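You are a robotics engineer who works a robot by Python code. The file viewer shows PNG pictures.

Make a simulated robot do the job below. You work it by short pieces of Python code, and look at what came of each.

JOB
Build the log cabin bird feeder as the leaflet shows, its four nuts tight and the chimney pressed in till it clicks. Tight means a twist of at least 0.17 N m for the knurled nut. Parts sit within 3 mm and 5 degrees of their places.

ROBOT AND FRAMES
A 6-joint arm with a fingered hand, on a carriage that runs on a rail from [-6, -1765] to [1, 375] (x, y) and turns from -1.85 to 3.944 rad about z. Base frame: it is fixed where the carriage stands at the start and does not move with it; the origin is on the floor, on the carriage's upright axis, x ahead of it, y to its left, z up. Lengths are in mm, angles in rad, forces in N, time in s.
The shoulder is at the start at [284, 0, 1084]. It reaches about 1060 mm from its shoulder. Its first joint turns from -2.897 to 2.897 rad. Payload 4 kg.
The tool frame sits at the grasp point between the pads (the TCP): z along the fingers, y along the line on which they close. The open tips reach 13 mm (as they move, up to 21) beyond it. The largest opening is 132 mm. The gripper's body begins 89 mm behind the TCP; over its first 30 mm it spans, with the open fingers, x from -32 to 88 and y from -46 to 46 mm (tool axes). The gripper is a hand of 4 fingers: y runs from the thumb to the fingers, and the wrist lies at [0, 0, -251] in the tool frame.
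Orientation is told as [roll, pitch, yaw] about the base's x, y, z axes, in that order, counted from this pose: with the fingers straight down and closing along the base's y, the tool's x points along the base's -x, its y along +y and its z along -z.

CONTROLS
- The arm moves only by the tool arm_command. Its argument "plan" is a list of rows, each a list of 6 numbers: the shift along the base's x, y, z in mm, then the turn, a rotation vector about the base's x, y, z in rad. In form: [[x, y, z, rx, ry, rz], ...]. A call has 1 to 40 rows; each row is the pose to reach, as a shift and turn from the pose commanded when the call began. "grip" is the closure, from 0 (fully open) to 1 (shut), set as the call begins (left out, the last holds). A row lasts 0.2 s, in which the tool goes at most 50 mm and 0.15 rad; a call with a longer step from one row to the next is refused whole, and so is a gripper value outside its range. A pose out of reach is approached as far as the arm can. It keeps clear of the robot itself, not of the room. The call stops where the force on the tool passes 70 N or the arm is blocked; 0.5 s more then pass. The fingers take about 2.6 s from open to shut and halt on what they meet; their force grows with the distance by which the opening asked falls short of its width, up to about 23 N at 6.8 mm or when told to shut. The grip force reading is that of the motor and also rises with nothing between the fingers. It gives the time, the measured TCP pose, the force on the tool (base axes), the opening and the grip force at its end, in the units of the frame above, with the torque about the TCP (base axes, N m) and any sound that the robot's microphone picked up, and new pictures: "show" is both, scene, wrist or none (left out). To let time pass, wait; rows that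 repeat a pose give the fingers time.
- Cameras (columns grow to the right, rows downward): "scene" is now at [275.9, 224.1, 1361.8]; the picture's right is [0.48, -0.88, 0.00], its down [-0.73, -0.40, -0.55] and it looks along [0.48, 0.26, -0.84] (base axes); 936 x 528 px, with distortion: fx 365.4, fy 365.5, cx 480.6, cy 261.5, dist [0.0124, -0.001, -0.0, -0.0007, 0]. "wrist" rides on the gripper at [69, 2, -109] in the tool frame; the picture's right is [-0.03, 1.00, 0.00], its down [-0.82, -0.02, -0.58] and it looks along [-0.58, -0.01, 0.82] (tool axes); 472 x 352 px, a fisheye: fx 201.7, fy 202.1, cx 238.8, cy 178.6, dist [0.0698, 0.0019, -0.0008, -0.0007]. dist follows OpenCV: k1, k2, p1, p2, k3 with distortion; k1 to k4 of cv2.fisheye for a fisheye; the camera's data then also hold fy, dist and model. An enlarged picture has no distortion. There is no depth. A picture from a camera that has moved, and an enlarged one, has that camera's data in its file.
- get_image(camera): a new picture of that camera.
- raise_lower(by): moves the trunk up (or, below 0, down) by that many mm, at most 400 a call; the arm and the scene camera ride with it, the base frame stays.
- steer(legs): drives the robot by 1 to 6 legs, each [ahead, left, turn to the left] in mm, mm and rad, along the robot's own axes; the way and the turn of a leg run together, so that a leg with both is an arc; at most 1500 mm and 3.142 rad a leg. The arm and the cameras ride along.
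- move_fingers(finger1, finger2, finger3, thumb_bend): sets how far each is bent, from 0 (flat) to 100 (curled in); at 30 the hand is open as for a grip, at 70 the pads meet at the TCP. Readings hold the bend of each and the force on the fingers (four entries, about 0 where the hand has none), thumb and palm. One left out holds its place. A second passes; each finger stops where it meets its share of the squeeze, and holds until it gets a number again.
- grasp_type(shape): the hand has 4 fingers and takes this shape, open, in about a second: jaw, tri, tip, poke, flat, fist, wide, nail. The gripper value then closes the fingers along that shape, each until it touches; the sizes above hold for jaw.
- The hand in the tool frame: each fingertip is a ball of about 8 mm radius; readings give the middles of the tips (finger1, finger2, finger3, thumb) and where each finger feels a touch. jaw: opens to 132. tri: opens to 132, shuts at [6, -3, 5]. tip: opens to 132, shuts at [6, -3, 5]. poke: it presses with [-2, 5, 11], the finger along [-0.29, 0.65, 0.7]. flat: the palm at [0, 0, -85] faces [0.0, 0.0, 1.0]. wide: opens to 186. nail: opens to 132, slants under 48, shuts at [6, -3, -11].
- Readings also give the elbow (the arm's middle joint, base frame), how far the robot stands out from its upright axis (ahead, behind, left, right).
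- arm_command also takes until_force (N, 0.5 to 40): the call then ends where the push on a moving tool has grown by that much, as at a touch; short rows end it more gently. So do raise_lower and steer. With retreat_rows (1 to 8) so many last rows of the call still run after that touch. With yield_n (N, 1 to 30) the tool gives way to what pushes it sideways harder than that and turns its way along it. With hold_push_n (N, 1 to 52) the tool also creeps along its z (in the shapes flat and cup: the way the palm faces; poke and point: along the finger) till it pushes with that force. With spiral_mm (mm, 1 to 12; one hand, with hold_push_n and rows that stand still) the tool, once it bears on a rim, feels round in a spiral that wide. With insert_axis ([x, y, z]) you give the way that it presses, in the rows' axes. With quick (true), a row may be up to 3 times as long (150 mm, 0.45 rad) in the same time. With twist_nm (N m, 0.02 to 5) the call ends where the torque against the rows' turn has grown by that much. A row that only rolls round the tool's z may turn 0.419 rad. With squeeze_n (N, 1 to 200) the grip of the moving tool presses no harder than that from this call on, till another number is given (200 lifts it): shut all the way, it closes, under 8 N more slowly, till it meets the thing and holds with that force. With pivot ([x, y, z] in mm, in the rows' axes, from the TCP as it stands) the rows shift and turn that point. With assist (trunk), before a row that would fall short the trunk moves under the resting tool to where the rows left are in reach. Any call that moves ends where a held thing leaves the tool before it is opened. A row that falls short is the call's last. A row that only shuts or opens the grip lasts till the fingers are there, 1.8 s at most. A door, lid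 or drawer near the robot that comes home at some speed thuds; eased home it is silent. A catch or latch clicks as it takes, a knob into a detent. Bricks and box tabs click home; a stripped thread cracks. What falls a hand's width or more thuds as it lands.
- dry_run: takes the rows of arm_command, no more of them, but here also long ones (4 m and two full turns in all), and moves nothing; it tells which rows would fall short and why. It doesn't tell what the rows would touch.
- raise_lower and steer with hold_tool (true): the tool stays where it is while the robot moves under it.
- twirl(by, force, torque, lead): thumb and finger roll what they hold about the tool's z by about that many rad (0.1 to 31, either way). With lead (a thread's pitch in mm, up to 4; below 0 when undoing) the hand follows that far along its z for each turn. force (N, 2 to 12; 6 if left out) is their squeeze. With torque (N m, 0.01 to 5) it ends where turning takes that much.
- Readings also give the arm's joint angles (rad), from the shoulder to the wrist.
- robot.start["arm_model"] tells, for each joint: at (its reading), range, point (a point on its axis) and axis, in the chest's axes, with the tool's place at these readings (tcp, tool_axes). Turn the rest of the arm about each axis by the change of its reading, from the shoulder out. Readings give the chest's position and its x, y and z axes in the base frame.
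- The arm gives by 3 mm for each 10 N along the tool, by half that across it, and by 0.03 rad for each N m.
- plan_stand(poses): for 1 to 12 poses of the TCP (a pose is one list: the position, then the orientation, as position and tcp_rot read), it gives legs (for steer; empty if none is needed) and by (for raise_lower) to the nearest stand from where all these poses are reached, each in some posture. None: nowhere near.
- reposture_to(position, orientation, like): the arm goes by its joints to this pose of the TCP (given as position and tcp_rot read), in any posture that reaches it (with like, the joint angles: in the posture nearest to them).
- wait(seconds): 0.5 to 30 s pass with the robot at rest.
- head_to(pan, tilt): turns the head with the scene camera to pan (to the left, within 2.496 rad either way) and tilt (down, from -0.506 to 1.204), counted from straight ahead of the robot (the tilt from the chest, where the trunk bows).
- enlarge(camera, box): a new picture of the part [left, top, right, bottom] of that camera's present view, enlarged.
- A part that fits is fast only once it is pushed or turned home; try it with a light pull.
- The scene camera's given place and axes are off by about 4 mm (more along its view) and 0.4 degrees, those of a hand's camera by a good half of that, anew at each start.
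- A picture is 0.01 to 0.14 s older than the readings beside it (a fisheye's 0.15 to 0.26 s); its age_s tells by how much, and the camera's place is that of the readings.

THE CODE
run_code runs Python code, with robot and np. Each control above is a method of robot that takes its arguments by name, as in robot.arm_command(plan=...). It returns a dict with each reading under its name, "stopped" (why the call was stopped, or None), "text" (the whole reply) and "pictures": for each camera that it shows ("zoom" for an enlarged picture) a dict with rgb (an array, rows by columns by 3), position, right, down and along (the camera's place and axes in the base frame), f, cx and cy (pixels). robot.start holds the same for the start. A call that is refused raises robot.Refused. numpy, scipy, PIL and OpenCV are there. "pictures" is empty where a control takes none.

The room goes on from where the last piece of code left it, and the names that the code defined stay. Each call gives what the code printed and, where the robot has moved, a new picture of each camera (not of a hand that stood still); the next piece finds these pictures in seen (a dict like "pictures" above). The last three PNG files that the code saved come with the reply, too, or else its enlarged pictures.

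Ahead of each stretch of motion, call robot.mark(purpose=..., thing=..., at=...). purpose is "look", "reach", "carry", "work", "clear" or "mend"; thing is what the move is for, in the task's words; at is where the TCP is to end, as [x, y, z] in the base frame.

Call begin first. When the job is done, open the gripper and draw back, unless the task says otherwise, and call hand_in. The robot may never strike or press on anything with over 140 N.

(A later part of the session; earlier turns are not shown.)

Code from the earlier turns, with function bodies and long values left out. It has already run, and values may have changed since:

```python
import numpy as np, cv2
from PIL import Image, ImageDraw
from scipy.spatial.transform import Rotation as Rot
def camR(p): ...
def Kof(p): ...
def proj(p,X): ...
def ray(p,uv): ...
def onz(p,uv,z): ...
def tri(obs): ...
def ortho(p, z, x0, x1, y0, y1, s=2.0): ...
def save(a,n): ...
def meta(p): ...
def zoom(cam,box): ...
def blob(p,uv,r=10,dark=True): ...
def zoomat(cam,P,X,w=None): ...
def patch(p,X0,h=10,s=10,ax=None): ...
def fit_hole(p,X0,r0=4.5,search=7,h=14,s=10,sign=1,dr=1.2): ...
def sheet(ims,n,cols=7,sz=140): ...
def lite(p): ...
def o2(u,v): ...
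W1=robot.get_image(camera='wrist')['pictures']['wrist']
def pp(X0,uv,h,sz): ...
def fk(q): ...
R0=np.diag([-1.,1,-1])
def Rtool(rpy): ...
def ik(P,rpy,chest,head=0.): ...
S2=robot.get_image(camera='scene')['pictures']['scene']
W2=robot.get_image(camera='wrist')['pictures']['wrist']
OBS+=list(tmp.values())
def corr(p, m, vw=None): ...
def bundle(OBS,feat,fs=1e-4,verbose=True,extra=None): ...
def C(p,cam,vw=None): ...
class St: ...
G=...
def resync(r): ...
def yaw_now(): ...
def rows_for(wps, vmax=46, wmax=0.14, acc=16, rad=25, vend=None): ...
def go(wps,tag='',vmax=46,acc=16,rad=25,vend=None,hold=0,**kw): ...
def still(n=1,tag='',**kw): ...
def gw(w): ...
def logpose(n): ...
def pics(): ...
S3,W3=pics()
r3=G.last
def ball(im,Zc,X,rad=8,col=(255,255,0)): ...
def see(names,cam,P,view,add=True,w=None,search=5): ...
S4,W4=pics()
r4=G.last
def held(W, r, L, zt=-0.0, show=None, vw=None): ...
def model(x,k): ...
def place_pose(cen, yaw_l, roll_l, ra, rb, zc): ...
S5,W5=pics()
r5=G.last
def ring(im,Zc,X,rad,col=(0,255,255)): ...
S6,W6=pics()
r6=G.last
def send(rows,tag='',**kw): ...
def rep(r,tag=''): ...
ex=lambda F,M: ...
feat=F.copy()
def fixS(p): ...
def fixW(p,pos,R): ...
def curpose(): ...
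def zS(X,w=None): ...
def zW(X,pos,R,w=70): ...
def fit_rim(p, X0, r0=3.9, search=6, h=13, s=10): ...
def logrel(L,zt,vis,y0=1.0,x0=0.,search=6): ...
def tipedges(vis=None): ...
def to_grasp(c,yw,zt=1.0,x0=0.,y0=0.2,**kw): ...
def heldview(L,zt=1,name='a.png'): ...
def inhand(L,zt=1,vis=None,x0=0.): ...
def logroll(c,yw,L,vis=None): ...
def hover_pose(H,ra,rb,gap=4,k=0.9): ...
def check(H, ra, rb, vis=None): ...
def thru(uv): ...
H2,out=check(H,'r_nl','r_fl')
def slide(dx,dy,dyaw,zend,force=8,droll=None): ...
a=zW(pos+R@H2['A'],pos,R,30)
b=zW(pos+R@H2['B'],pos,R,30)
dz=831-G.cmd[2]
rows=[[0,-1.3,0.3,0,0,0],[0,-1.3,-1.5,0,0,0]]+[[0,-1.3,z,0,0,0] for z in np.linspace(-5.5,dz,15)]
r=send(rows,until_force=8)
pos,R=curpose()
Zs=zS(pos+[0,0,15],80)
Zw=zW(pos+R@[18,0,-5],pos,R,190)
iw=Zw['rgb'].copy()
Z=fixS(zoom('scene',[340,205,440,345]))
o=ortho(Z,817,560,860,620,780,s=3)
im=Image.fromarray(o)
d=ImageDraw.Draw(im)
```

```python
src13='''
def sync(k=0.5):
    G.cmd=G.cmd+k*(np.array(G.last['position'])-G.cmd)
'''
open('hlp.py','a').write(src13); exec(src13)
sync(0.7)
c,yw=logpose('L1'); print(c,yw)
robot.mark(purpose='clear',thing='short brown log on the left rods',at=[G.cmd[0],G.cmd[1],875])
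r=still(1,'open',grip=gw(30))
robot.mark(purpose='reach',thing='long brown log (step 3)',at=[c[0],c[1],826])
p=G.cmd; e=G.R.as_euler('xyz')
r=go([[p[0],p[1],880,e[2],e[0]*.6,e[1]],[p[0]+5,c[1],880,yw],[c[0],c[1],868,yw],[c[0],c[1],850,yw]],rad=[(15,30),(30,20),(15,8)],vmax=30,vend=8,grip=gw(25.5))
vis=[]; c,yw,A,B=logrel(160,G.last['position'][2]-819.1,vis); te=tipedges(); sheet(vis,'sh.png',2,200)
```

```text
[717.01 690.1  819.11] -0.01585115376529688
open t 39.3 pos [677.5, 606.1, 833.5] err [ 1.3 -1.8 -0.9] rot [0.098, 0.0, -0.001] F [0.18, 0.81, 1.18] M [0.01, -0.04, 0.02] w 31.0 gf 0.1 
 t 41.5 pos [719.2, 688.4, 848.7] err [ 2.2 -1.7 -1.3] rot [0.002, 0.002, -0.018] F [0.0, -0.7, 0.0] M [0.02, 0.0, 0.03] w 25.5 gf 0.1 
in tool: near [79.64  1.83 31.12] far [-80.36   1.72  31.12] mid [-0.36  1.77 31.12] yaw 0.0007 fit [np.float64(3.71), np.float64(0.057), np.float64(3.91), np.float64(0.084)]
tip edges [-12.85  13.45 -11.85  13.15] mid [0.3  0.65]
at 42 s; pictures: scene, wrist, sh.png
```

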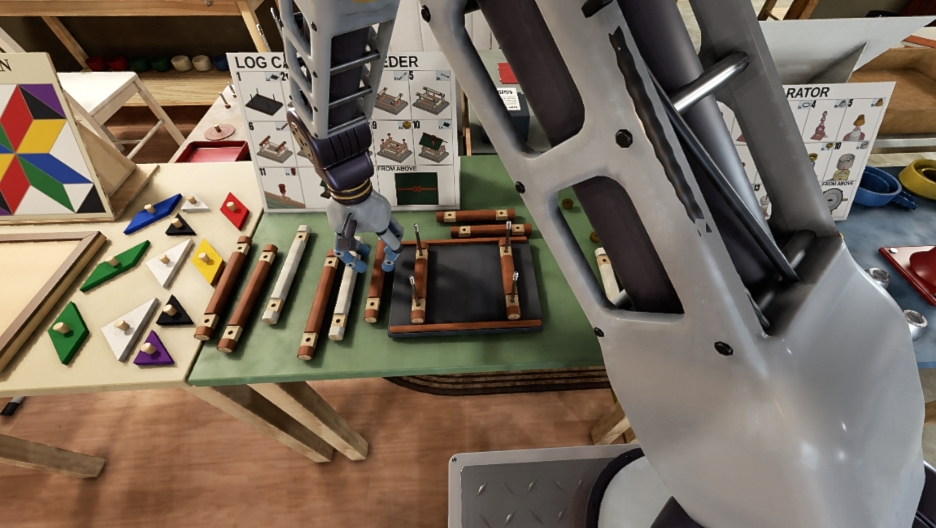

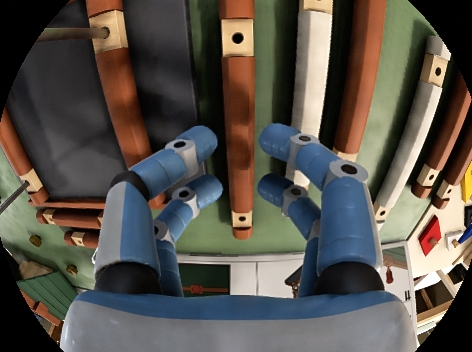

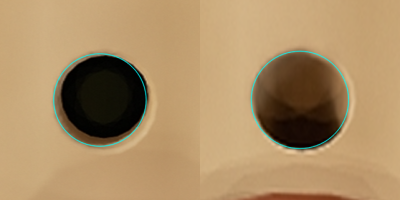

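```python
r=to_grasp(c,yw,zt=6.0,y0=0.2,until_force=3)
vis=[]; c,yw,A,B=logrel(160,6,vis)
pos,R=curpose(); Zs=zS(pos+[0,0,5],70); save(Zs['rgb'],'b.png'); sheet(vis,'sh.png',4,200)
```

```text
t 43.0 pos [719.2, 688.8, 823.4] err [ 1.8 -2.9 -1.5] rot [0.002, 0.002, -0.018] F [0.0, -0.2, 0.3] M [-0.02, 0.0, -0.03] w 25.5 gf 0.1 
in tool: near [80.44  0.83  5.27] far [-79.56   0.6    5.27] mid [0.44 0.72 5.27] yaw 0.0014 fit [np.float64(3.77), np.float64(0.066), np.float64(4.02), np.float64(0.076)]
at 43 s; pictures: scene, wrist, b.png, sh.png
```

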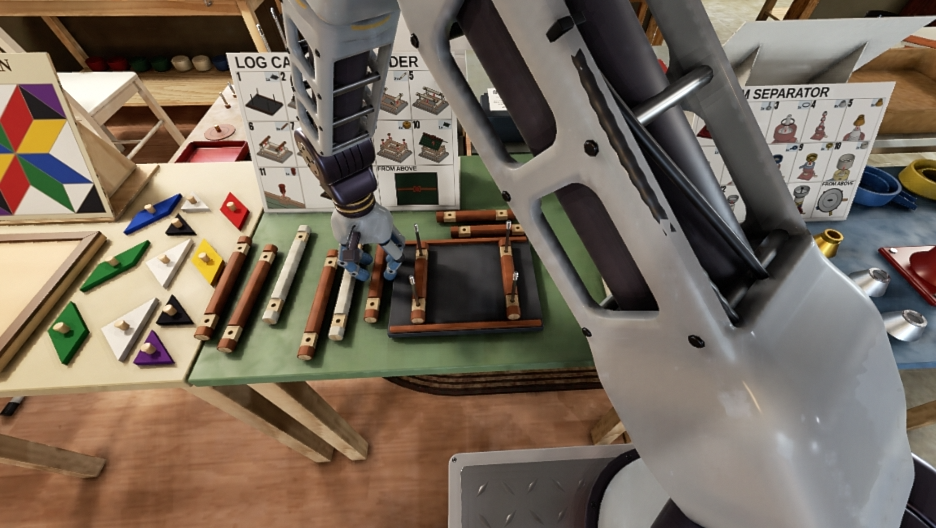

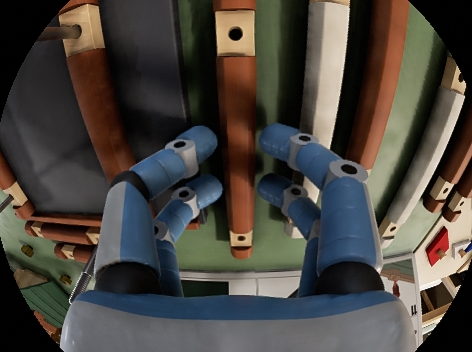

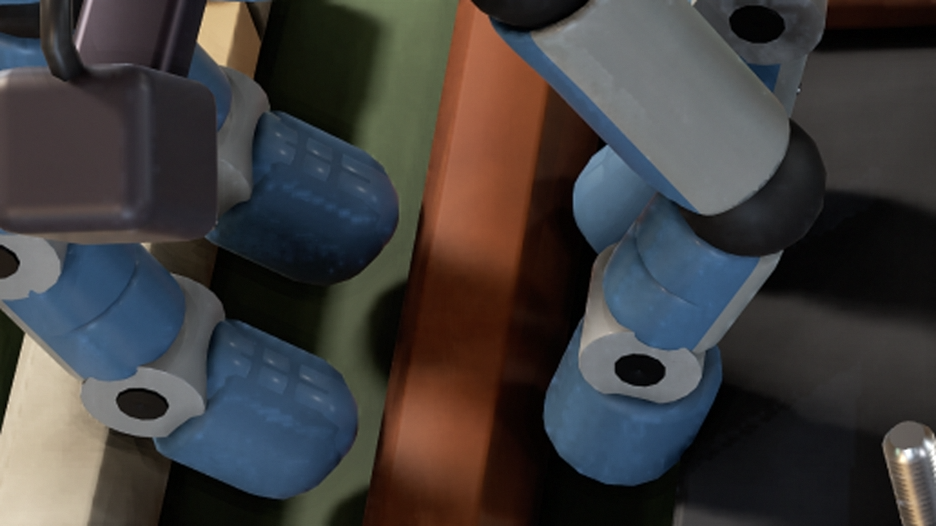

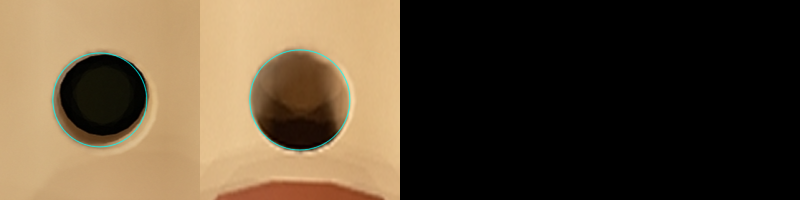

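```python
sync(0.8)
r=still(1,'close',grip=1.0,squeeze_n=6); print(r['fingertips'],r['finger forces'],r.get('touch'))
vis=[]; H=inhand(160,5,vis); print(H['cen'])
pos,R=curpose(); Zs=zS(pos+[0,0,5],70); save(Zs['rgb'],'b.png'); sheet(vis,'sh.png',3,200)
```

```text
close t 44.3 pos [719.2, 688.8, 823.7] err [ 0.4 -0.6  0. ] rot [0.002, 0.002, -0.018] F [0.17, -0.11, 0.37] M [-0.03, 0.03, -0.03] w 16.0 gf 6.7 
[[17.5, 14.5, 4.6], [-18.6, 15.4, 5.2], [-17.5, -15.2, 5.1], [18.7, -15.0, 5.2]] [4.8, 4.4, 4.8, 0.0, 4.3, 0.1] [[18.3, 9.6, 7.6], [-18.5, 9.9, 6.9], [-17.7, -9.8, 7.3], [18.9, -9.8, 6.2]]
in tool: near [80.02  0.82  4.31] far [-79.98   0.53   4.31] mid [0.02 0.67 4.31] yaw 0.0018 fit [np.float64(3.76), np.float64(0.06), np.float64(4.02), np.float64(0.074)]
roll deg 0.6 edge z -0.15
[0.02 0.62 9.81]
at 44 s; pictures: scene, wrist, b.png, sh.png
```

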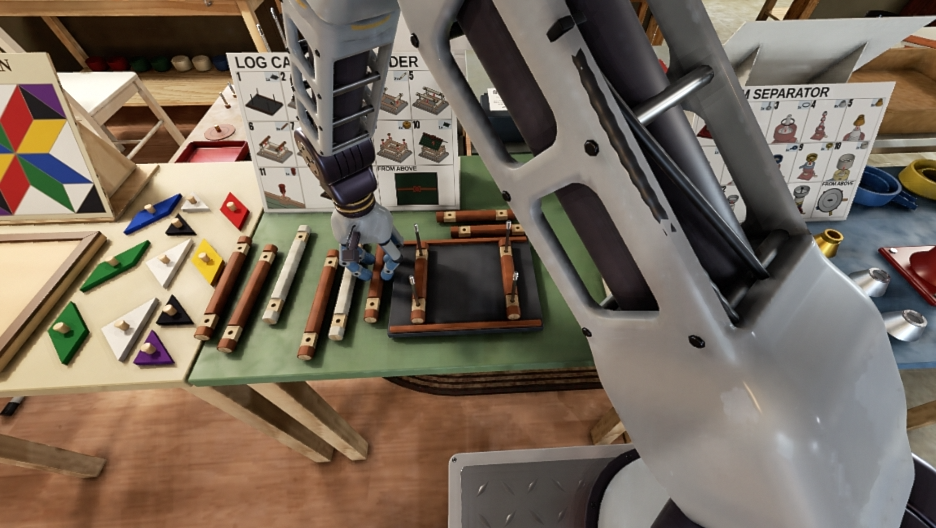

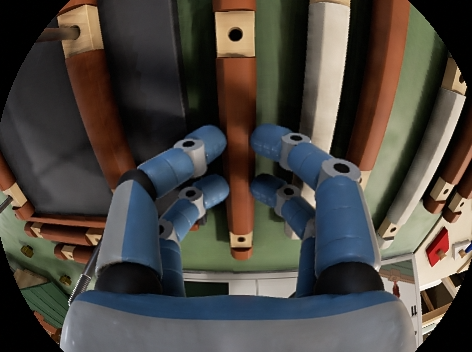

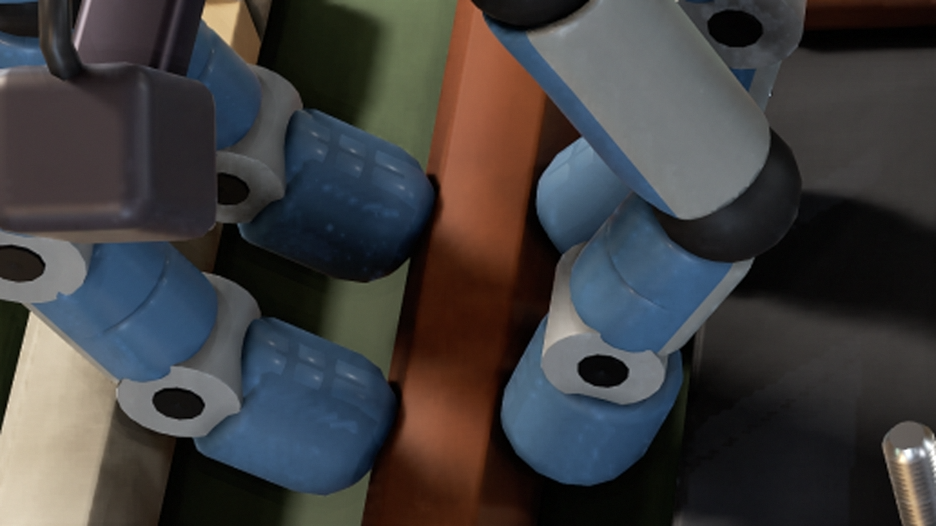

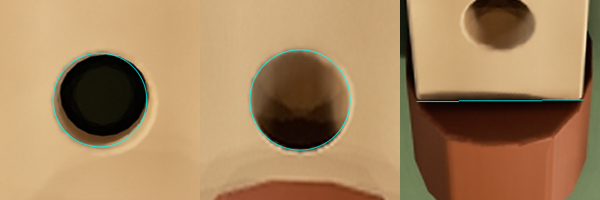

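```python
T=hover_pose(H,'r_fl','r_fr'); print(T)
robot.mark(purpose='carry',thing='long brown log onto the far rods (step 3)',at=[T[0],T[1],850])
r=send([[0,0,3,0,0,0],[0,0,8,0,0,0],[0,0,12,0,0,0]]); print(r['fingertips'],r['finger forces'],r.get('touch'))
vis=[]; H=inhand(160,5,vis); print(H['cen']); sheet(vis,'sh.png',3,200)
```

```text
[731.6  529.3  934.45  -1.57   0.01  -0.  ]
 t 45.6 pos [719.2, 688.7, 833.2] err [0. 0. 0.] rot [0.002, 0.002, -0.018] F [-0.1, -0.5, 0.0] M [0.0, 0.02, 0.01] w 9.7 gf 6.0 STOP: stopped in row 3: the held thing left the tool; the commanded pose is now the measured one
[[18.0, 6.3, 2.5], [-18.0, 6.6, 1.7], [-18.1, -6.2, 1.5], [18.6, -8.4, 2.8]] [0.1, 0.0, 0.0, 0.1, 0.0, 0.1] None
in tool: near [79.19 -0.91  3.77] far [-80.74   3.67   3.77] mid [-0.77  1.38  3.77] yaw -0.0286 fit [np.float64(3.42), np.float64(0.063), np.float64(4.04), np.float64(0.366)]
roll deg 8.0 edge z -3.5
[-0.77  0.62  9.22]
at 46 s; pictures: scene, wrist, sh.png
```

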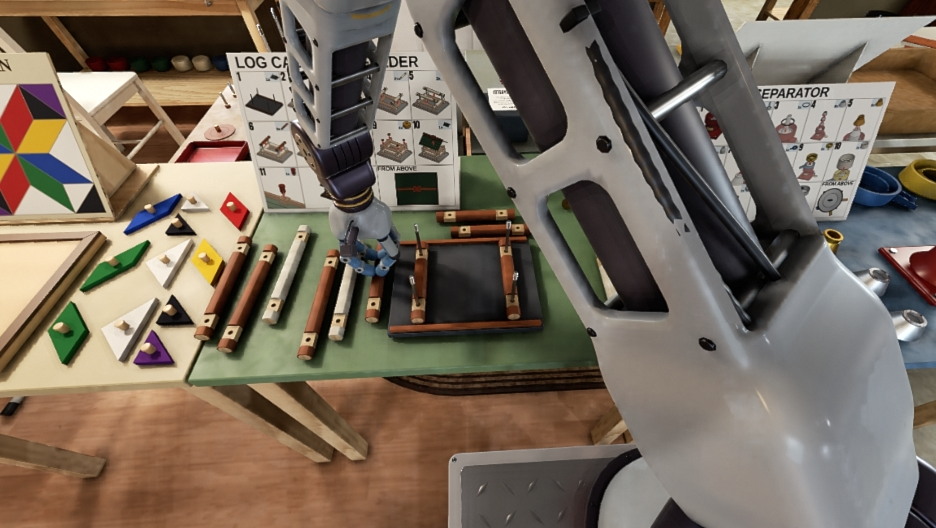

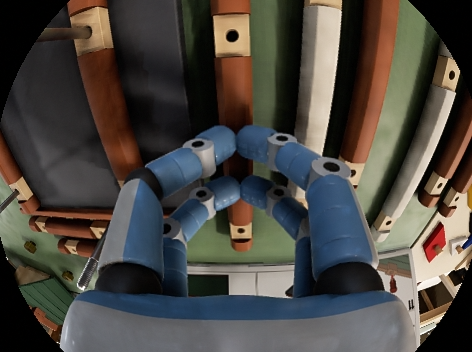

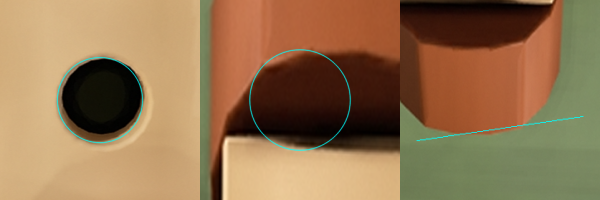

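```python
p0=np.array([719.2,688.8,823.5])
def onx(Z,uv,x):
    d=ray(Z,uv); o=np.array(Z['position']); return o+d*(x-o[0])/d[0]
# Zs (same box) : f1 outline at width 25.5
for n,uv in dict(ax0=(193,381),ax1=(302,432),end=(350,455),inner=(357,425),bottom=(290,497)).items(): print(n,onx(Zs,uv,p0[0]-18)-p0)
print('dip',onx(Zs,(142,404),p0[0]-27.3)-p0,'thumb dip',onx(Zs,(640,370),p0[0]-27.3)-p0)
vis=[]; c,yw,A,B=logrel(160,14,vis); logroll(c,yw,160,vis); sheet(vis,'sh.png',3,200)
```

```text
ax0 [-18.    35.39   3.99]
ax1 [-18.    23.72  -8.59]
end [-18.    18.5  -14.38]
inner [-18.    15.93  -7.49]
bottom [-18.    29.04 -23.72]
dip [-27.3   38.77  11.53] thumb dip [-27.3  -27.98  14.6 ]
in tool: near [80.02 -1.26 14.83] far [-79.97   0.41  14.83] mid [ 0.02 -0.43 14.83] yaw -0.0104 fit [np.float64(3.71), np.float64(0.069), np.float64(3.99), np.float64(0.063)]
roll deg 0.6 edge z -0.15
at 46 s; pictures: sh.png
```

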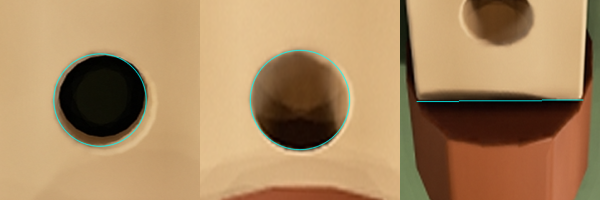

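```python
robot.mark(purpose='mend',thing='long brown log: slide it clear of the plate and grip it deeper',at=[719,695,818])
pos,R=curpose(); d=R@[0,c[1]-0.5,0]; dz=-(c[2]-4.6)
r=send([[0,0,0,0,0,0],[d[0],d[1]*.7,-1,0,0,-yw*.7],[d[0],d[1]*.7,-4,0,0,-yw],[d[0],d[1]*.7,-7.5,0,0,-yw],[d[0],d[1]*.7,dz,0,0,-yw]],'down',grip=gw(26),until_force=3)
vis=[]; c,yw,A,B=logrel(160,5,vis)
r=still(1,'close',grip=1.0,squeeze_n=4); print(r['finger forces'],r.get('touch'))
r=send([[0,2,0,0,0,0],[0.1,4.8,0,0,0,0],[0.1,6.8,0,0,0,0]],'drag'); print(r['finger forces'],r.get('touch'))
H=inhand(160,5,vis); sheet(vis,'sh.png',5,200)
out,_=see(['L1a','L1b','W1a','W1b'],'scene',S2,'x',add=False) if False else (0,0)
def scene_holes(names,vis=None,search=7,upd=False):
    o={}
    for n in names:
        Z=zS(feat[n]); Xc,r_,e,v=fit_hole(Z,feat[n],3.3 if n[0]=='n' else 3.9,search=search,h=search+7)
        if vis is not None: vis.append(v)
        ok=e<0.1; print(n,'moved',(Xc-feat[n])[:2],round(r_,2),round(e,3),ok); o[n]=Xc
        if upd and ok: feat[n]=Xc
    return o
o=scene_holes(['L1a','W1a'],search=9)
```

```text
down t 47.9 pos [718.5, 689.4, 824.2] err [-0.7  1.3  1.2] rot [0.002, 0.004, -0.005] F [0.6, 0.7, 0.7] M [0.02, 0.01, 0.01] w 25.4 gf 0.0 
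in tool: near [80.15  0.09  4.34] far [-79.85   0.4    4.34] mid [0.15 0.24 4.34] yaw -0.002 fit [np.float64(3.75), np.float64(0.054), np.float64(4.03), np.float64(0.073)]
close t 49.0 pos [718.6, 689.8, 824.4] err [-0.6  1.7  1.4] rot [0.002, 0.004, -0.005] F [-0.02, 0.11, 0.87] M [-0.03, 0.03, 0.04] w 13.8 gf 4.3 
[3.9, 3.5, 2.4, 0.1, 4.8, 0.1] [[18.6, 10.1, 8.1], [-17.8, 9.9, 8.1], [-18.2, -9.3, 7.3], [18.7, -8.9, 8.2]]
drag t 49.9 pos [718.0, 695.5, 824.8] err [-1.3  0.6  1.8] rot [0.0, 0.004, -0.005] F [0.2, -0.5, 2.1] M [-0.02, 0.02, 0.0] w 13.8 gf 4.3 
[3.7, 3.1, 3.3, 0.0, 4.7, 0.0] [[18.9, 9.9, 7.2], [-18.2, 9.4, 7.9], [-18.7, -9.5, 6.9], [19.0, -10.2, 7.9]]
in tool: near [80.16  2.17  5.09] far [-79.81  -0.77   5.09] mid [0.18 0.7  5.09] yaw 0.0184 fit [np.float64(3.73), np.float64(0.065), np.float64(3.99), np.float64(0.073)]
roll deg 0.0 edge z -0.2
L1a moved [-0.55  7.3 ] 3.91 0.026 True
W1a moved [-0.08  0.07] 3.93 0.046 True
at 50 s; pictures: scene, wrist, sh.png
```

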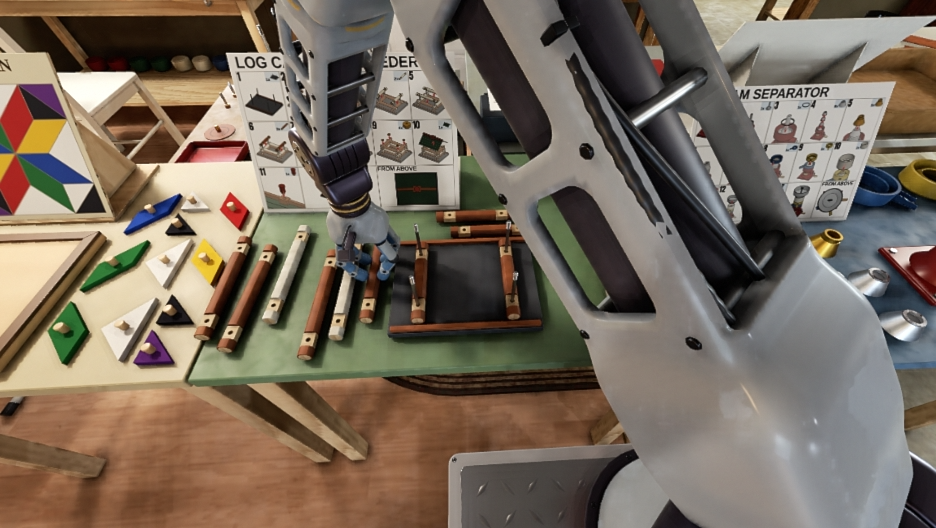

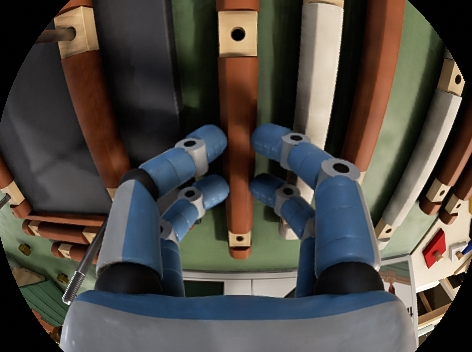

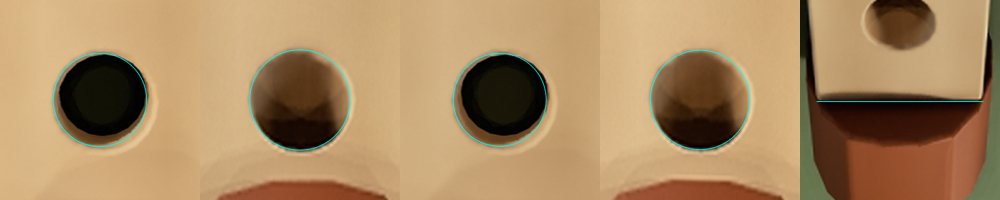

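```python
yw=H['yw']
r=send([[0,0,0,0,0,0],[0,0,0,0,0,-yw*.5],[0,0,-2,0,0,-yw*.8],[0,0,-4,0,0,-yw*.8],[0,0,-5.2,0,0,-yw*.8]],'down',grip=gw(26),until_force=4)
vis=[]; c,yw,A,B=logrel(160,0,vis)
if c[2]<1.0 and abs(c[1]-.5)<1:
    r=still(1,'close',grip=1.0,squeeze_n=6); print(r['finger forces'],r.get('touch'))
    H=inhand(160,0,vis)
sheet(vis,'sh.png',5,200); o=scene_holes(['W1a'])
```

```text
down t 52.1 pos [720.1, 696.1, 819.2] err [0.8 1.2 1.4] rot [0.001, 0.004, -0.02] F [-0.3, -0.6, 0.5] M [0.05, 0.0, 0.0] w 25.1 gf 0.0 
in tool: near [80.13  1.02  0.43] far [-79.86  -0.22   0.43] mid [0.14 0.4  0.43] yaw 0.0077 fit [np.float64(3.72), np.float64(0.076), np.float64(4.0), np.float64(0.067)]
close t 53.0 pos [720.1, 696.2, 819.4] err [0.8 1.3 1.6] rot [0.001, 0.004, -0.02] F [0.08, 0.01, 0.54] M [0.01, 0.01, 0.0] w 18.8 gf 6.4 
[4.2, 4.5, 4.3, 0.0, 4.3, 0.0] [[17.4, 12.0, 7.2], [-18.2, 10.6, 5.8], [-18.7, -11.2, 5.5], [19.1, -10.8, 6.1]]
in tool: near [81.1   2.   -0.37] far [-78.89   0.05  -0.37] mid [ 1.11  1.02 -0.37] yaw 0.0122 fit [np.float64(3.83), np.float64(0.054), np.float64(3.96), np.float64(0.054)]
roll deg 2.0 edge z -0.15
W1a moved [-0.05  0.02] 3.94 0.04 True
at 53 s; pictures: scene, wrist, sh.png
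```

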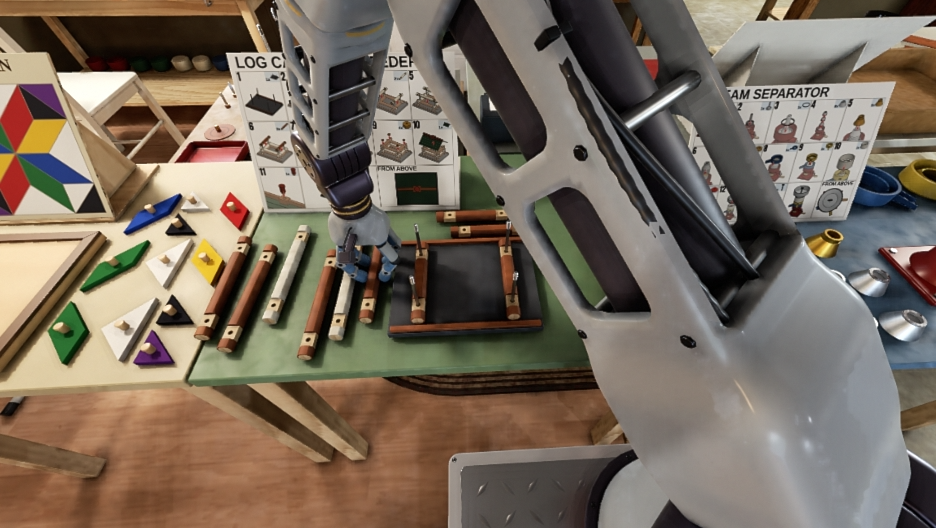

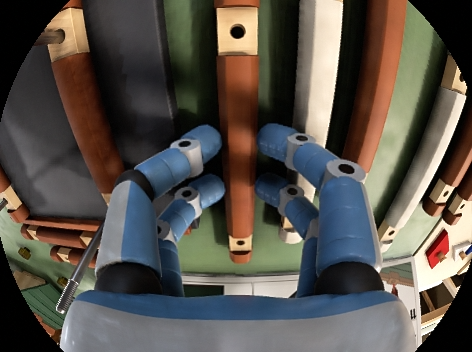

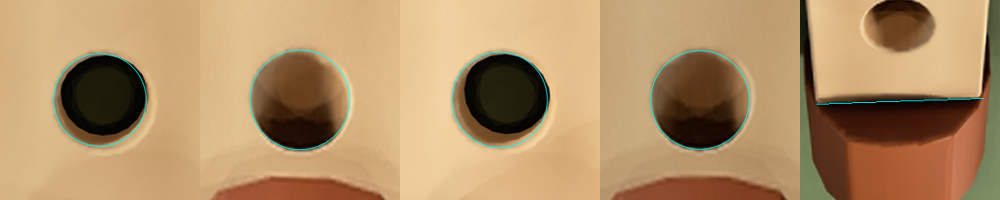

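```python
sync(0.6)
T=hover_pose(H,'r_fl','r_fr'); print(T)
robot.mark(purpose='carry',thing='long brown log onto the far rods (step 3)',at=[T[0],T[1],846])
p=G.cmd
r=go([[p[0],p[1],962,yaw_now()],[T[0],T[1],955,*T[3:]],T],rad=[(30,80),(50,10)],vend=7)
print(r['finger forces'],r.get('touch'))
H2,out=check(H,'r_fl','r_fr')
```

```text
[731.32 528.2  929.75  -1.56   0.03  -0.  ]
 t 57.2 pos [730.8, 527.9, 929.6] err [-0.5 -0.3 -0.2] rot [0.029, 0.001, -1.558] F [0.3, 0.4, -0.4] M [0.02, -0.04, 0.03] w 18.9 gf 6.0 
[4.4, 5.1, 5.5, 0.0, 4.8, 0.0] [[18.0, 11.7, 6.9], [-18.2, 10.8, 6.2], [-17.5, -11.0, 4.7], [19.1, -10.6, 5.1]]
in tool: near [81.41  1.8  -0.75] far [-78.58   0.23  -0.75] mid [ 1.41  1.01 -0.75] yaw 0.0098 fit [np.float64(3.84), np.float64(0.043), np.float64(3.7), np.float64(0.124)]
roll deg 4.3 edge z -0.45
A by reading: need [ 1.36 -0.01]  by scene: need [ 4.86 -0.54] r 3.82 e 0.052 True
B by reading: need [ 0.43 -0.01]  by scene: need [ 2.66 -0.8 ] r 3.75 e 0.077 True
at 57 s; pictures: scene, wrist, chk.png
```

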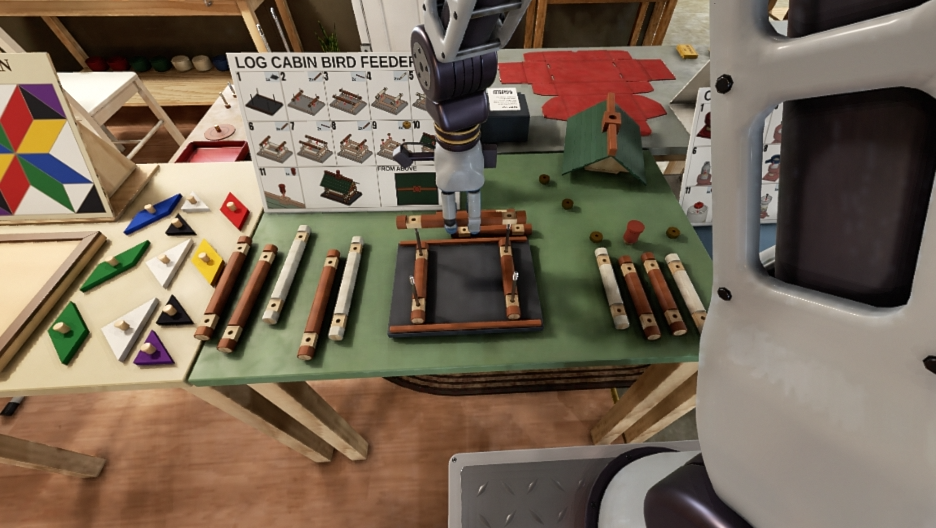

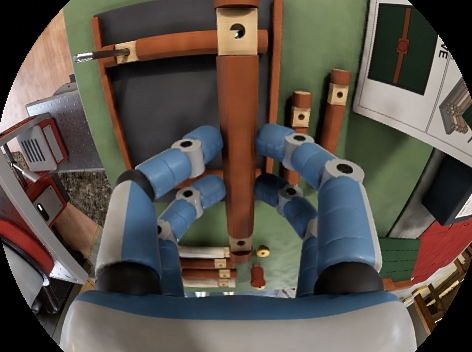

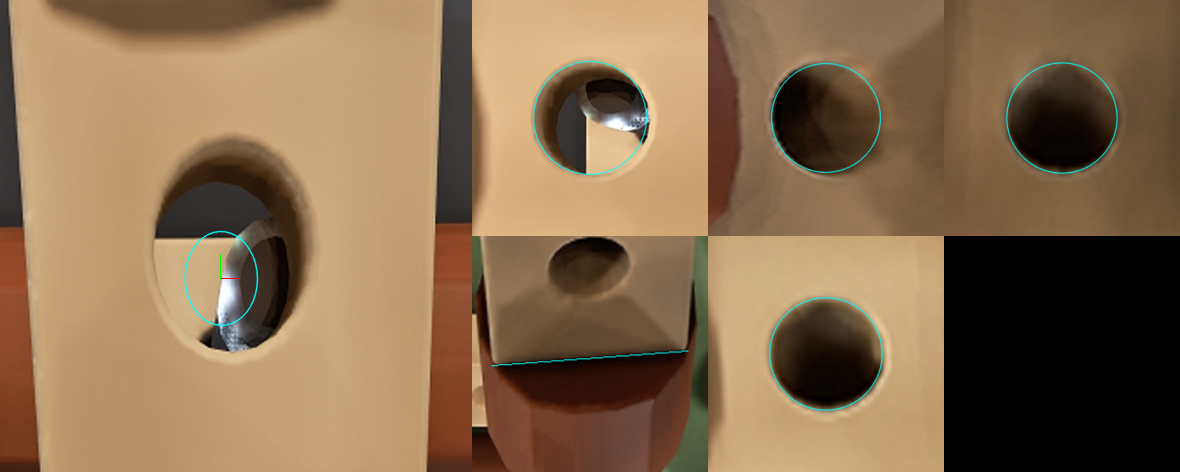

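```python
S7,W7=pics(); r7=G.last
out,vis=see(['s5a','s5b','s6a','s6b','w2a','w2b','s3a','s3b','s2b','n2','n1','n3'],'wrist',W7,'v7',search=6)
sheet(vis,'sh.png',12,90)
ex=lambda F,M:[(M[1,2]+2.9)*0]
f0={k:v.copy() for k,v in feat.items()}
M7,V7,F7=bundle(OBS,feat,extra=ex)
for n in ['s5a','r_nr','r_fr','r_nl','r_fl']: print(n,F7[n],F7[n]-feat[n])
print(thru((278,285)))
```

```text
wrist s5a [3.59 0.65 0.  ] 5.61 0.262 False
wrist s5b [-0.31  2.27  0.  ] 3.79 0.029 True
wrist s6a [-3.4 -4.4  0. ] 3.12 0.167 False
wrist s6b [-0.81  1.88  0.  ] 3.81 0.052 True
wrist w2a [6.17 0.13 0.  ] 3.9 0.465 False
wrist w2b [-2.68 -5.88  0.  ] 4.39 0.776 False
wrist s3a [-0.13 -5.79  0.  ] 3.74 0.348 False
wrist s3b [0.9  5.82 0.  ] 3.8 0.049 True
wrist s2b [ 0.12 -6.5   0.  ] 2.88 0.392 False
wrist n2 [0.07 5.16 0.  ] 3.27 0.026 True
wrist n1 [-0.06  6.76  0.  ] 3.25 0.05 True
wrist n3 [-6.21  3.24  0.  ] 4.78 0.5 False
cost 23.6 n 589
[-0.84  4.16  5.42] [ 0.06  0.1  -0.09] -0.0
[-0.38 -1.79 -0.76] [-0.03 -0.04 -0.02] 0.0
('scene', 'v1') [ 0.53 -0.18  0.44] [-0.06 -0.11  0.12] rms mm 0.05 max 0.12
('scene', 'v2') [-0.56  0.3  -0.29] [ 0.08  0.15 -0.15] rms mm 0.05 max 0.09
('wrist', 'v1') [-0.17  0.04  0.46] [ 0.18 -0.52  0.34] rms mm 0.09 max 0.18
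('wrist', 'v2') [ 0.6  -0.12  0.29] [ 0.81  0.34 -0.8 ] rms mm 0.1 max 0.18
('wrist', 'v3') [ 0.88 -0.22 -1.23] [0.31 0.83 0.32] rms mm 0.06 max 0.1
('wrist', 'v4') [ 0.09 -0.2   0.28] [-0.   -0.1   0.64] rms mm 0.04 max 0.07
('wrist', 'v5') [-0.49 -0.94 -0.2 ] [ 0.5  -0.51  0.14] rms mm 0.04 max 0.07
('wrist', 'v6') [-1.06  0.19  1.44] [-1.18  0.03 -0.85] rms mm 0.06 max 0.08
('wrist', 'v7') [ 0.08  1.23 -1.17] [-0.74 -0.09  0.13] rms mm 0.09 max 0.14
s5a [806.86 417.62 816.77] [ 0.75  0.29 -2.33]
r_nr [622.78 449.83 912.85] [ 0.7   0.19 -2.31]
r_fr [732.79 449.57 912.86] [ 0.7   0.25 -2.31]
r_nl [623.11 609.82 912.84] [ 0.6   0.19 -2.31]
r_fl [733.13 609.57 912.84] [ 0.6   0.25 -2.31]
[ 3.16 -0.31]
at 57 s; pictures: sh.png
```

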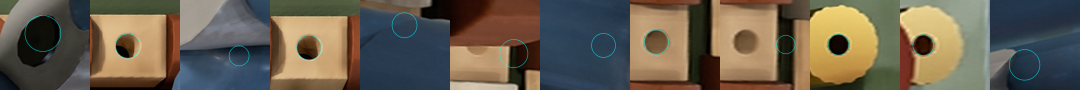

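```python
M,V,F=M7,V7,F7; feat=F.copy(); ex=None
ps=[];qs=[]
for W_,r_ in ((W1,robot.start),(W2,dict(position=[537.7,392.4,1176.3],tcp_rot=[.001,.001,-.001])),(W3,r3),(W4,r4),(W5,r5),(W6,r6),(W7,r7)):
    R_=Rtool(r_['tcp_rot']); Wc=C(W_,'wrist'); ps.append(R_.T@(Wc['position']-np.array(r_['position']))); qs.append(Rot.from_matrix(R_.T@camR(Wc).T).as_quat())
PC=np.mean(ps,0); RC=Rot.from_quat(qs).mean().as_matrix(); print(PC,np.std(ps,0),ps[-1])
SC=lite(C(S2,'scene',V['scene','v2'])); ZN=feat['s5a'][2]; print(ZN)
H['c'][2]+=2
H2,out=check(H,'r_fl','r_fr')
Wc=C(W7,'wrist',V['wrist','v7']); Rt=camR(Wc).T@RC.T; pt=Wc['position']-Rt@PC; print('pnp tool',pt,Rot.from_matrix(Rt@R0).as_euler('xyz'),r7['position'],r7['tcp_rot'])
for k,rn in (('A','r_fl'),('B','r_fr')): print(k,feat[rn]-(pt+Rt@H2[k]))
rv=[]
for n in ('r_nr','r_nl'):
    Z=zS(feat[n],80); im=patch(Z,feat[n],6,20); cv2.circle(im,(120,120),40,(0,255,255),1); rv.append(im)
sheet(rv,'rod.png',2,240)
```

```text
[  70.66    2.23 -109.68] [0.68 0.8  0.86] [  72.15    1.01 -108.42]
816.7729778306096
in tool: near [80.87  1.76  1.44] far [-79.13   0.32   1.44] mid [0.87 1.04 1.44] yaw 0.009 fit [np.float64(3.83), np.float64(0.047), np.float64(3.7), np.float64(0.109)]
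roll deg 4.3 edge z -0.45
A by reading: need [1.92 0.78]  by scene: need [ 4.99 -0.51] r 3.82 e 0.059 True
B by reading: need [0.98 0.78]  by scene: need [ 2.74 -0.79] r 3.76 e 0.05 True
pnp tool [729.84 528.88 930.08] [ 0.03 -0.   -1.56] [730.8, 527.9, 929.6] [0.029, 0.001, -1.558]
A [  2.57  -0.19 -15.81]
B [  1.51  -0.2  -15.82]
at 57 s; pictures: chk.png, rod.png
```

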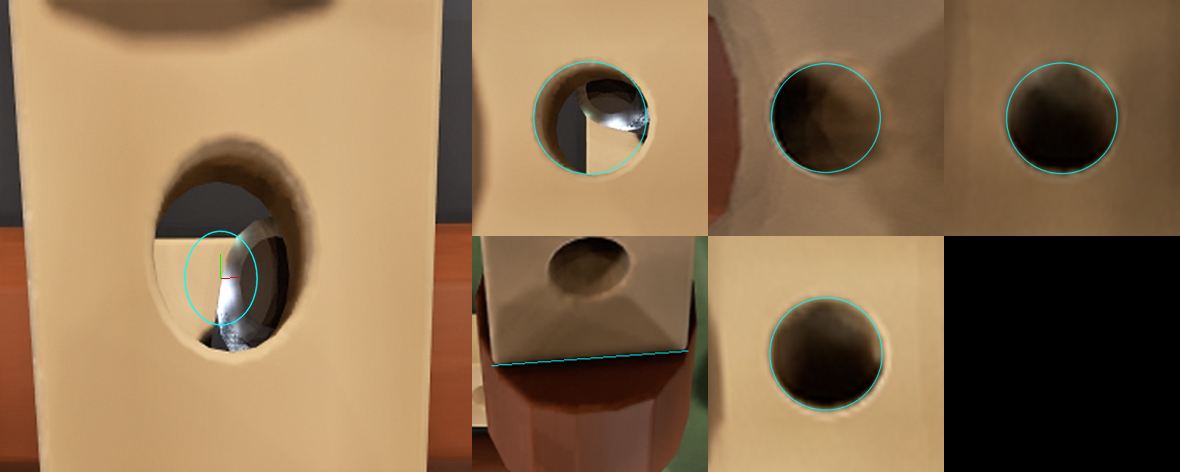

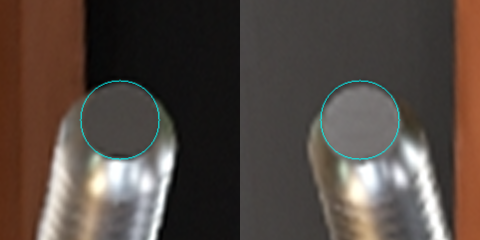

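```python
r=send([[1.4,-0.1,-0.7,0,0,-0.004],[2.6,-0.2,-1.8,0,0,-0.007]])
H2,out=check(H2,'r_fl','r_fr')
```

```text
t 57.9 pos [732.3, 529.7, 928.6] err [-1.6  1.7  0.6] rot [0.027, 0.0, -1.565] F [0.2, 0.5, -0.4] M [-0.01, -0.03, -0.02] w 18.9 gf 6.3 
in tool: near [80.83  1.76  1.48] far [-79.17   0.34   1.48] mid [0.83 1.05 1.48] yaw 0.0089 fit [np.float64(3.85), np.float64(0.062), np.float64(3.69), np.float64(0.114)]
roll deg 4.6 edge z -0.45
A by reading: need [-0.08 -0.96]  by scene: need [ 2.89 -0.49] r 3.84 e 0.043 True
B by reading: need [ 0.07 -0.96]  by scene: need [ 2.19 -0.84] r 3.76 e 0.055 True
at 58 s; pictures: scene, wrist, chk.png
```

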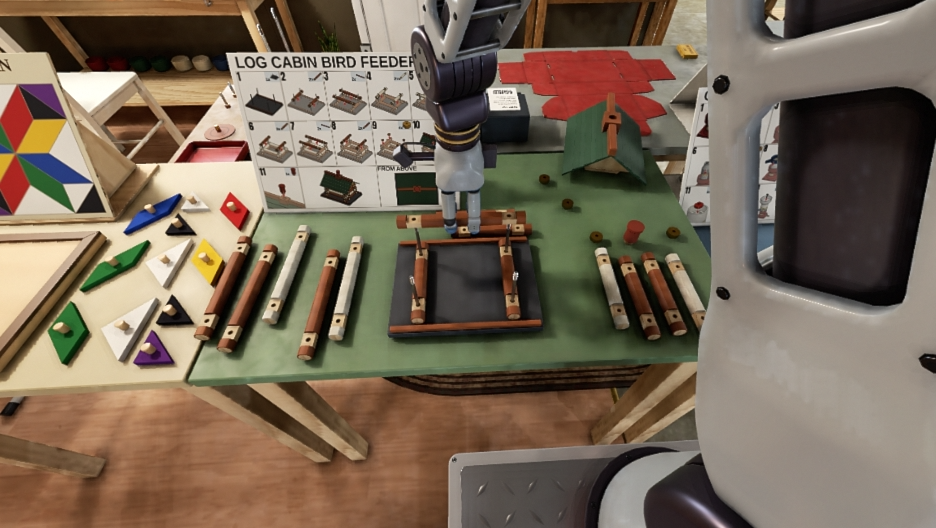

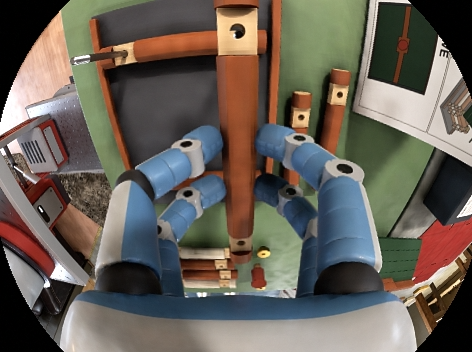

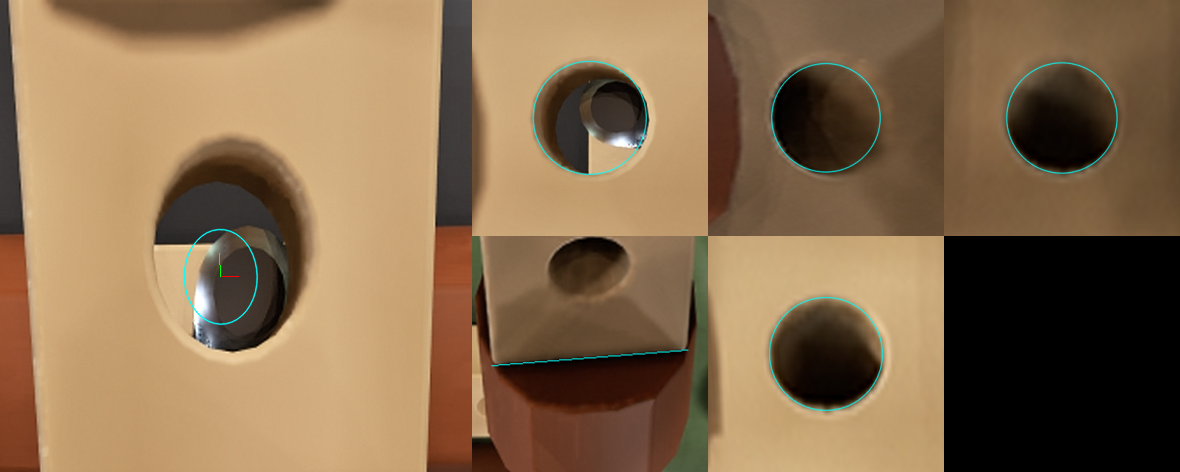

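```python
print(thru((247,292)))
r=slide(1.4,-0.6,0,841,force=6)
Z=zoom('scene',[380,215,550,310])
```

```text
[ 1.45 -0.66]
slide t 62.3 pos [733.3, 528.3, 846.5] err [-2.   0.9  0. ] rot [0.029, 0.002, -1.565] F [-0.2, -0.7, 2.0] M [0.03, -0.02, 0.01] w 18.8 gf 5.5 STOP: stopped in row 19: the force on the tool changed by as much as was asked; the commanded pose now lies on the r
at 62 s; pictures: scene, wrist, 415_zoom.png
```

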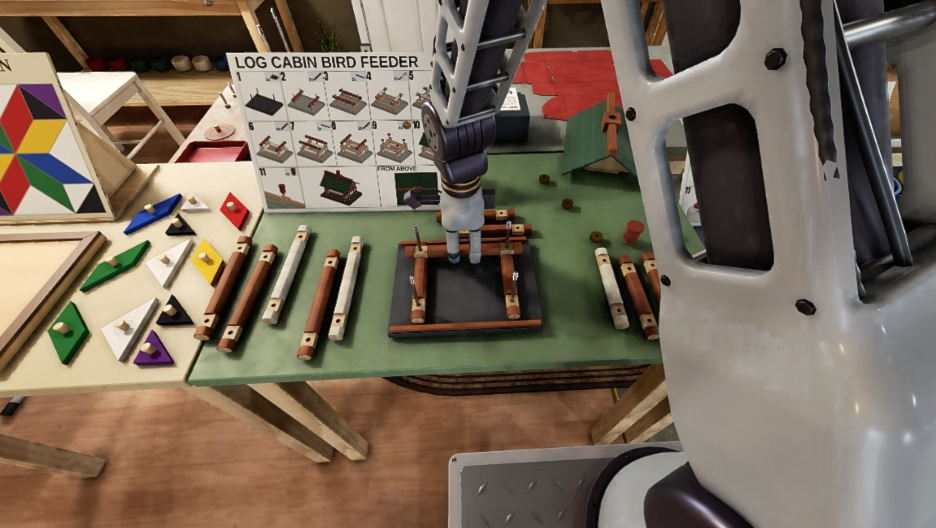

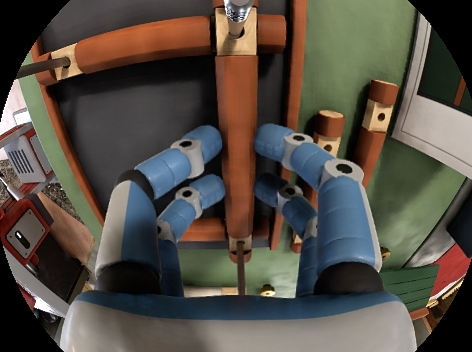

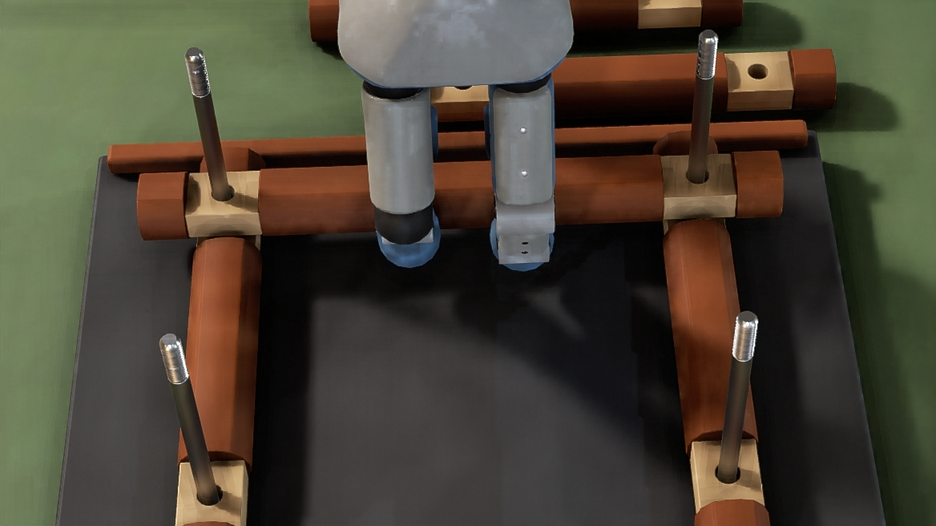

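```python
src14='''
def leave_to(n,thing,prev,yaw_add=0,wopen=28,zh=848,ztop=955,L=None,dy=0.,dx=0.,via=None,wrel=None):
    c,yw=logpose(n); yw=(yw+yaw_add); L=L or (110 if n[0] in 'sw' else 160)
    robot.mark(purpose='clear',thing=prev,at=[G.cmd[0],G.cmd[1],ztop])
    still(1,'open',grip=gw(wrel or wopen))
    robot.mark(purpose='reach',thing=thing,at=[c[0]+dx,c[1]+dy,818.5])
    p=G.cmd; e=G.R.as_euler('xyz'); q=[c[0]+dx,c[1]+dy]
    r=go([[p[0],p[1],ztop,e[2],e[0]*.5,e[1]*.5],[*q,via or ztop-15,yw],[*q,zh,yw]],rad=[(22,70),(60,45)],vend=9,**({'grip':gw(wopen)} if wrel else {}))
    sync(0.5)
    vis=[]; c,yw,A,B=logrel(L,G.last['position'][2]-ZN,vis,y0=0.5); sheet(vis,'sh.png',2,120)
    return c,yw
'''
open('hlp.py','a').write(src14); exec(src14)
sync(0.4)
c,yw=leave_to('L2','second long brown log (step 3)','long brown log on the far rods',wopen=27)
print(feat['L2a'],feat['L2b'],feat['W1a'],feat['W1b'])
```

```text
open t 63.8 pos [733.3, 528.3, 846.2] err [-1.2  0.5 -0.3] rot [0.029, 0.0, -1.565] F [-0.16, -0.02, 0.61] M [0.02, 0.01, -0.03] w 26.5 gf 0.0 
 t 68.1 pos [655.3, 784.9, 847.3] err [ 0.2  0.6 -0.7] rot [0.002, 0.0, -0.016] F [-0.9, -0.3, 0.2] M [-0.03, -0.01, 0.02] w 27.2 gf 0.0 
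in tool: near [78.   -0.18 31.56] far [-82.    -0.77  31.56] mid [-2.   -0.48 31.56] yaw 0.0037 fit [np.float64(3.7), np.float64(0.043), np.float64(3.94), np.float64(0.088)]
[575.08 785.84 816.77] [735.06 782.8  816.78] [607.38 744.25 816.78] [767.35 741.54 816.77]
at 68 s; pictures: scene, wrist, sh.png
```

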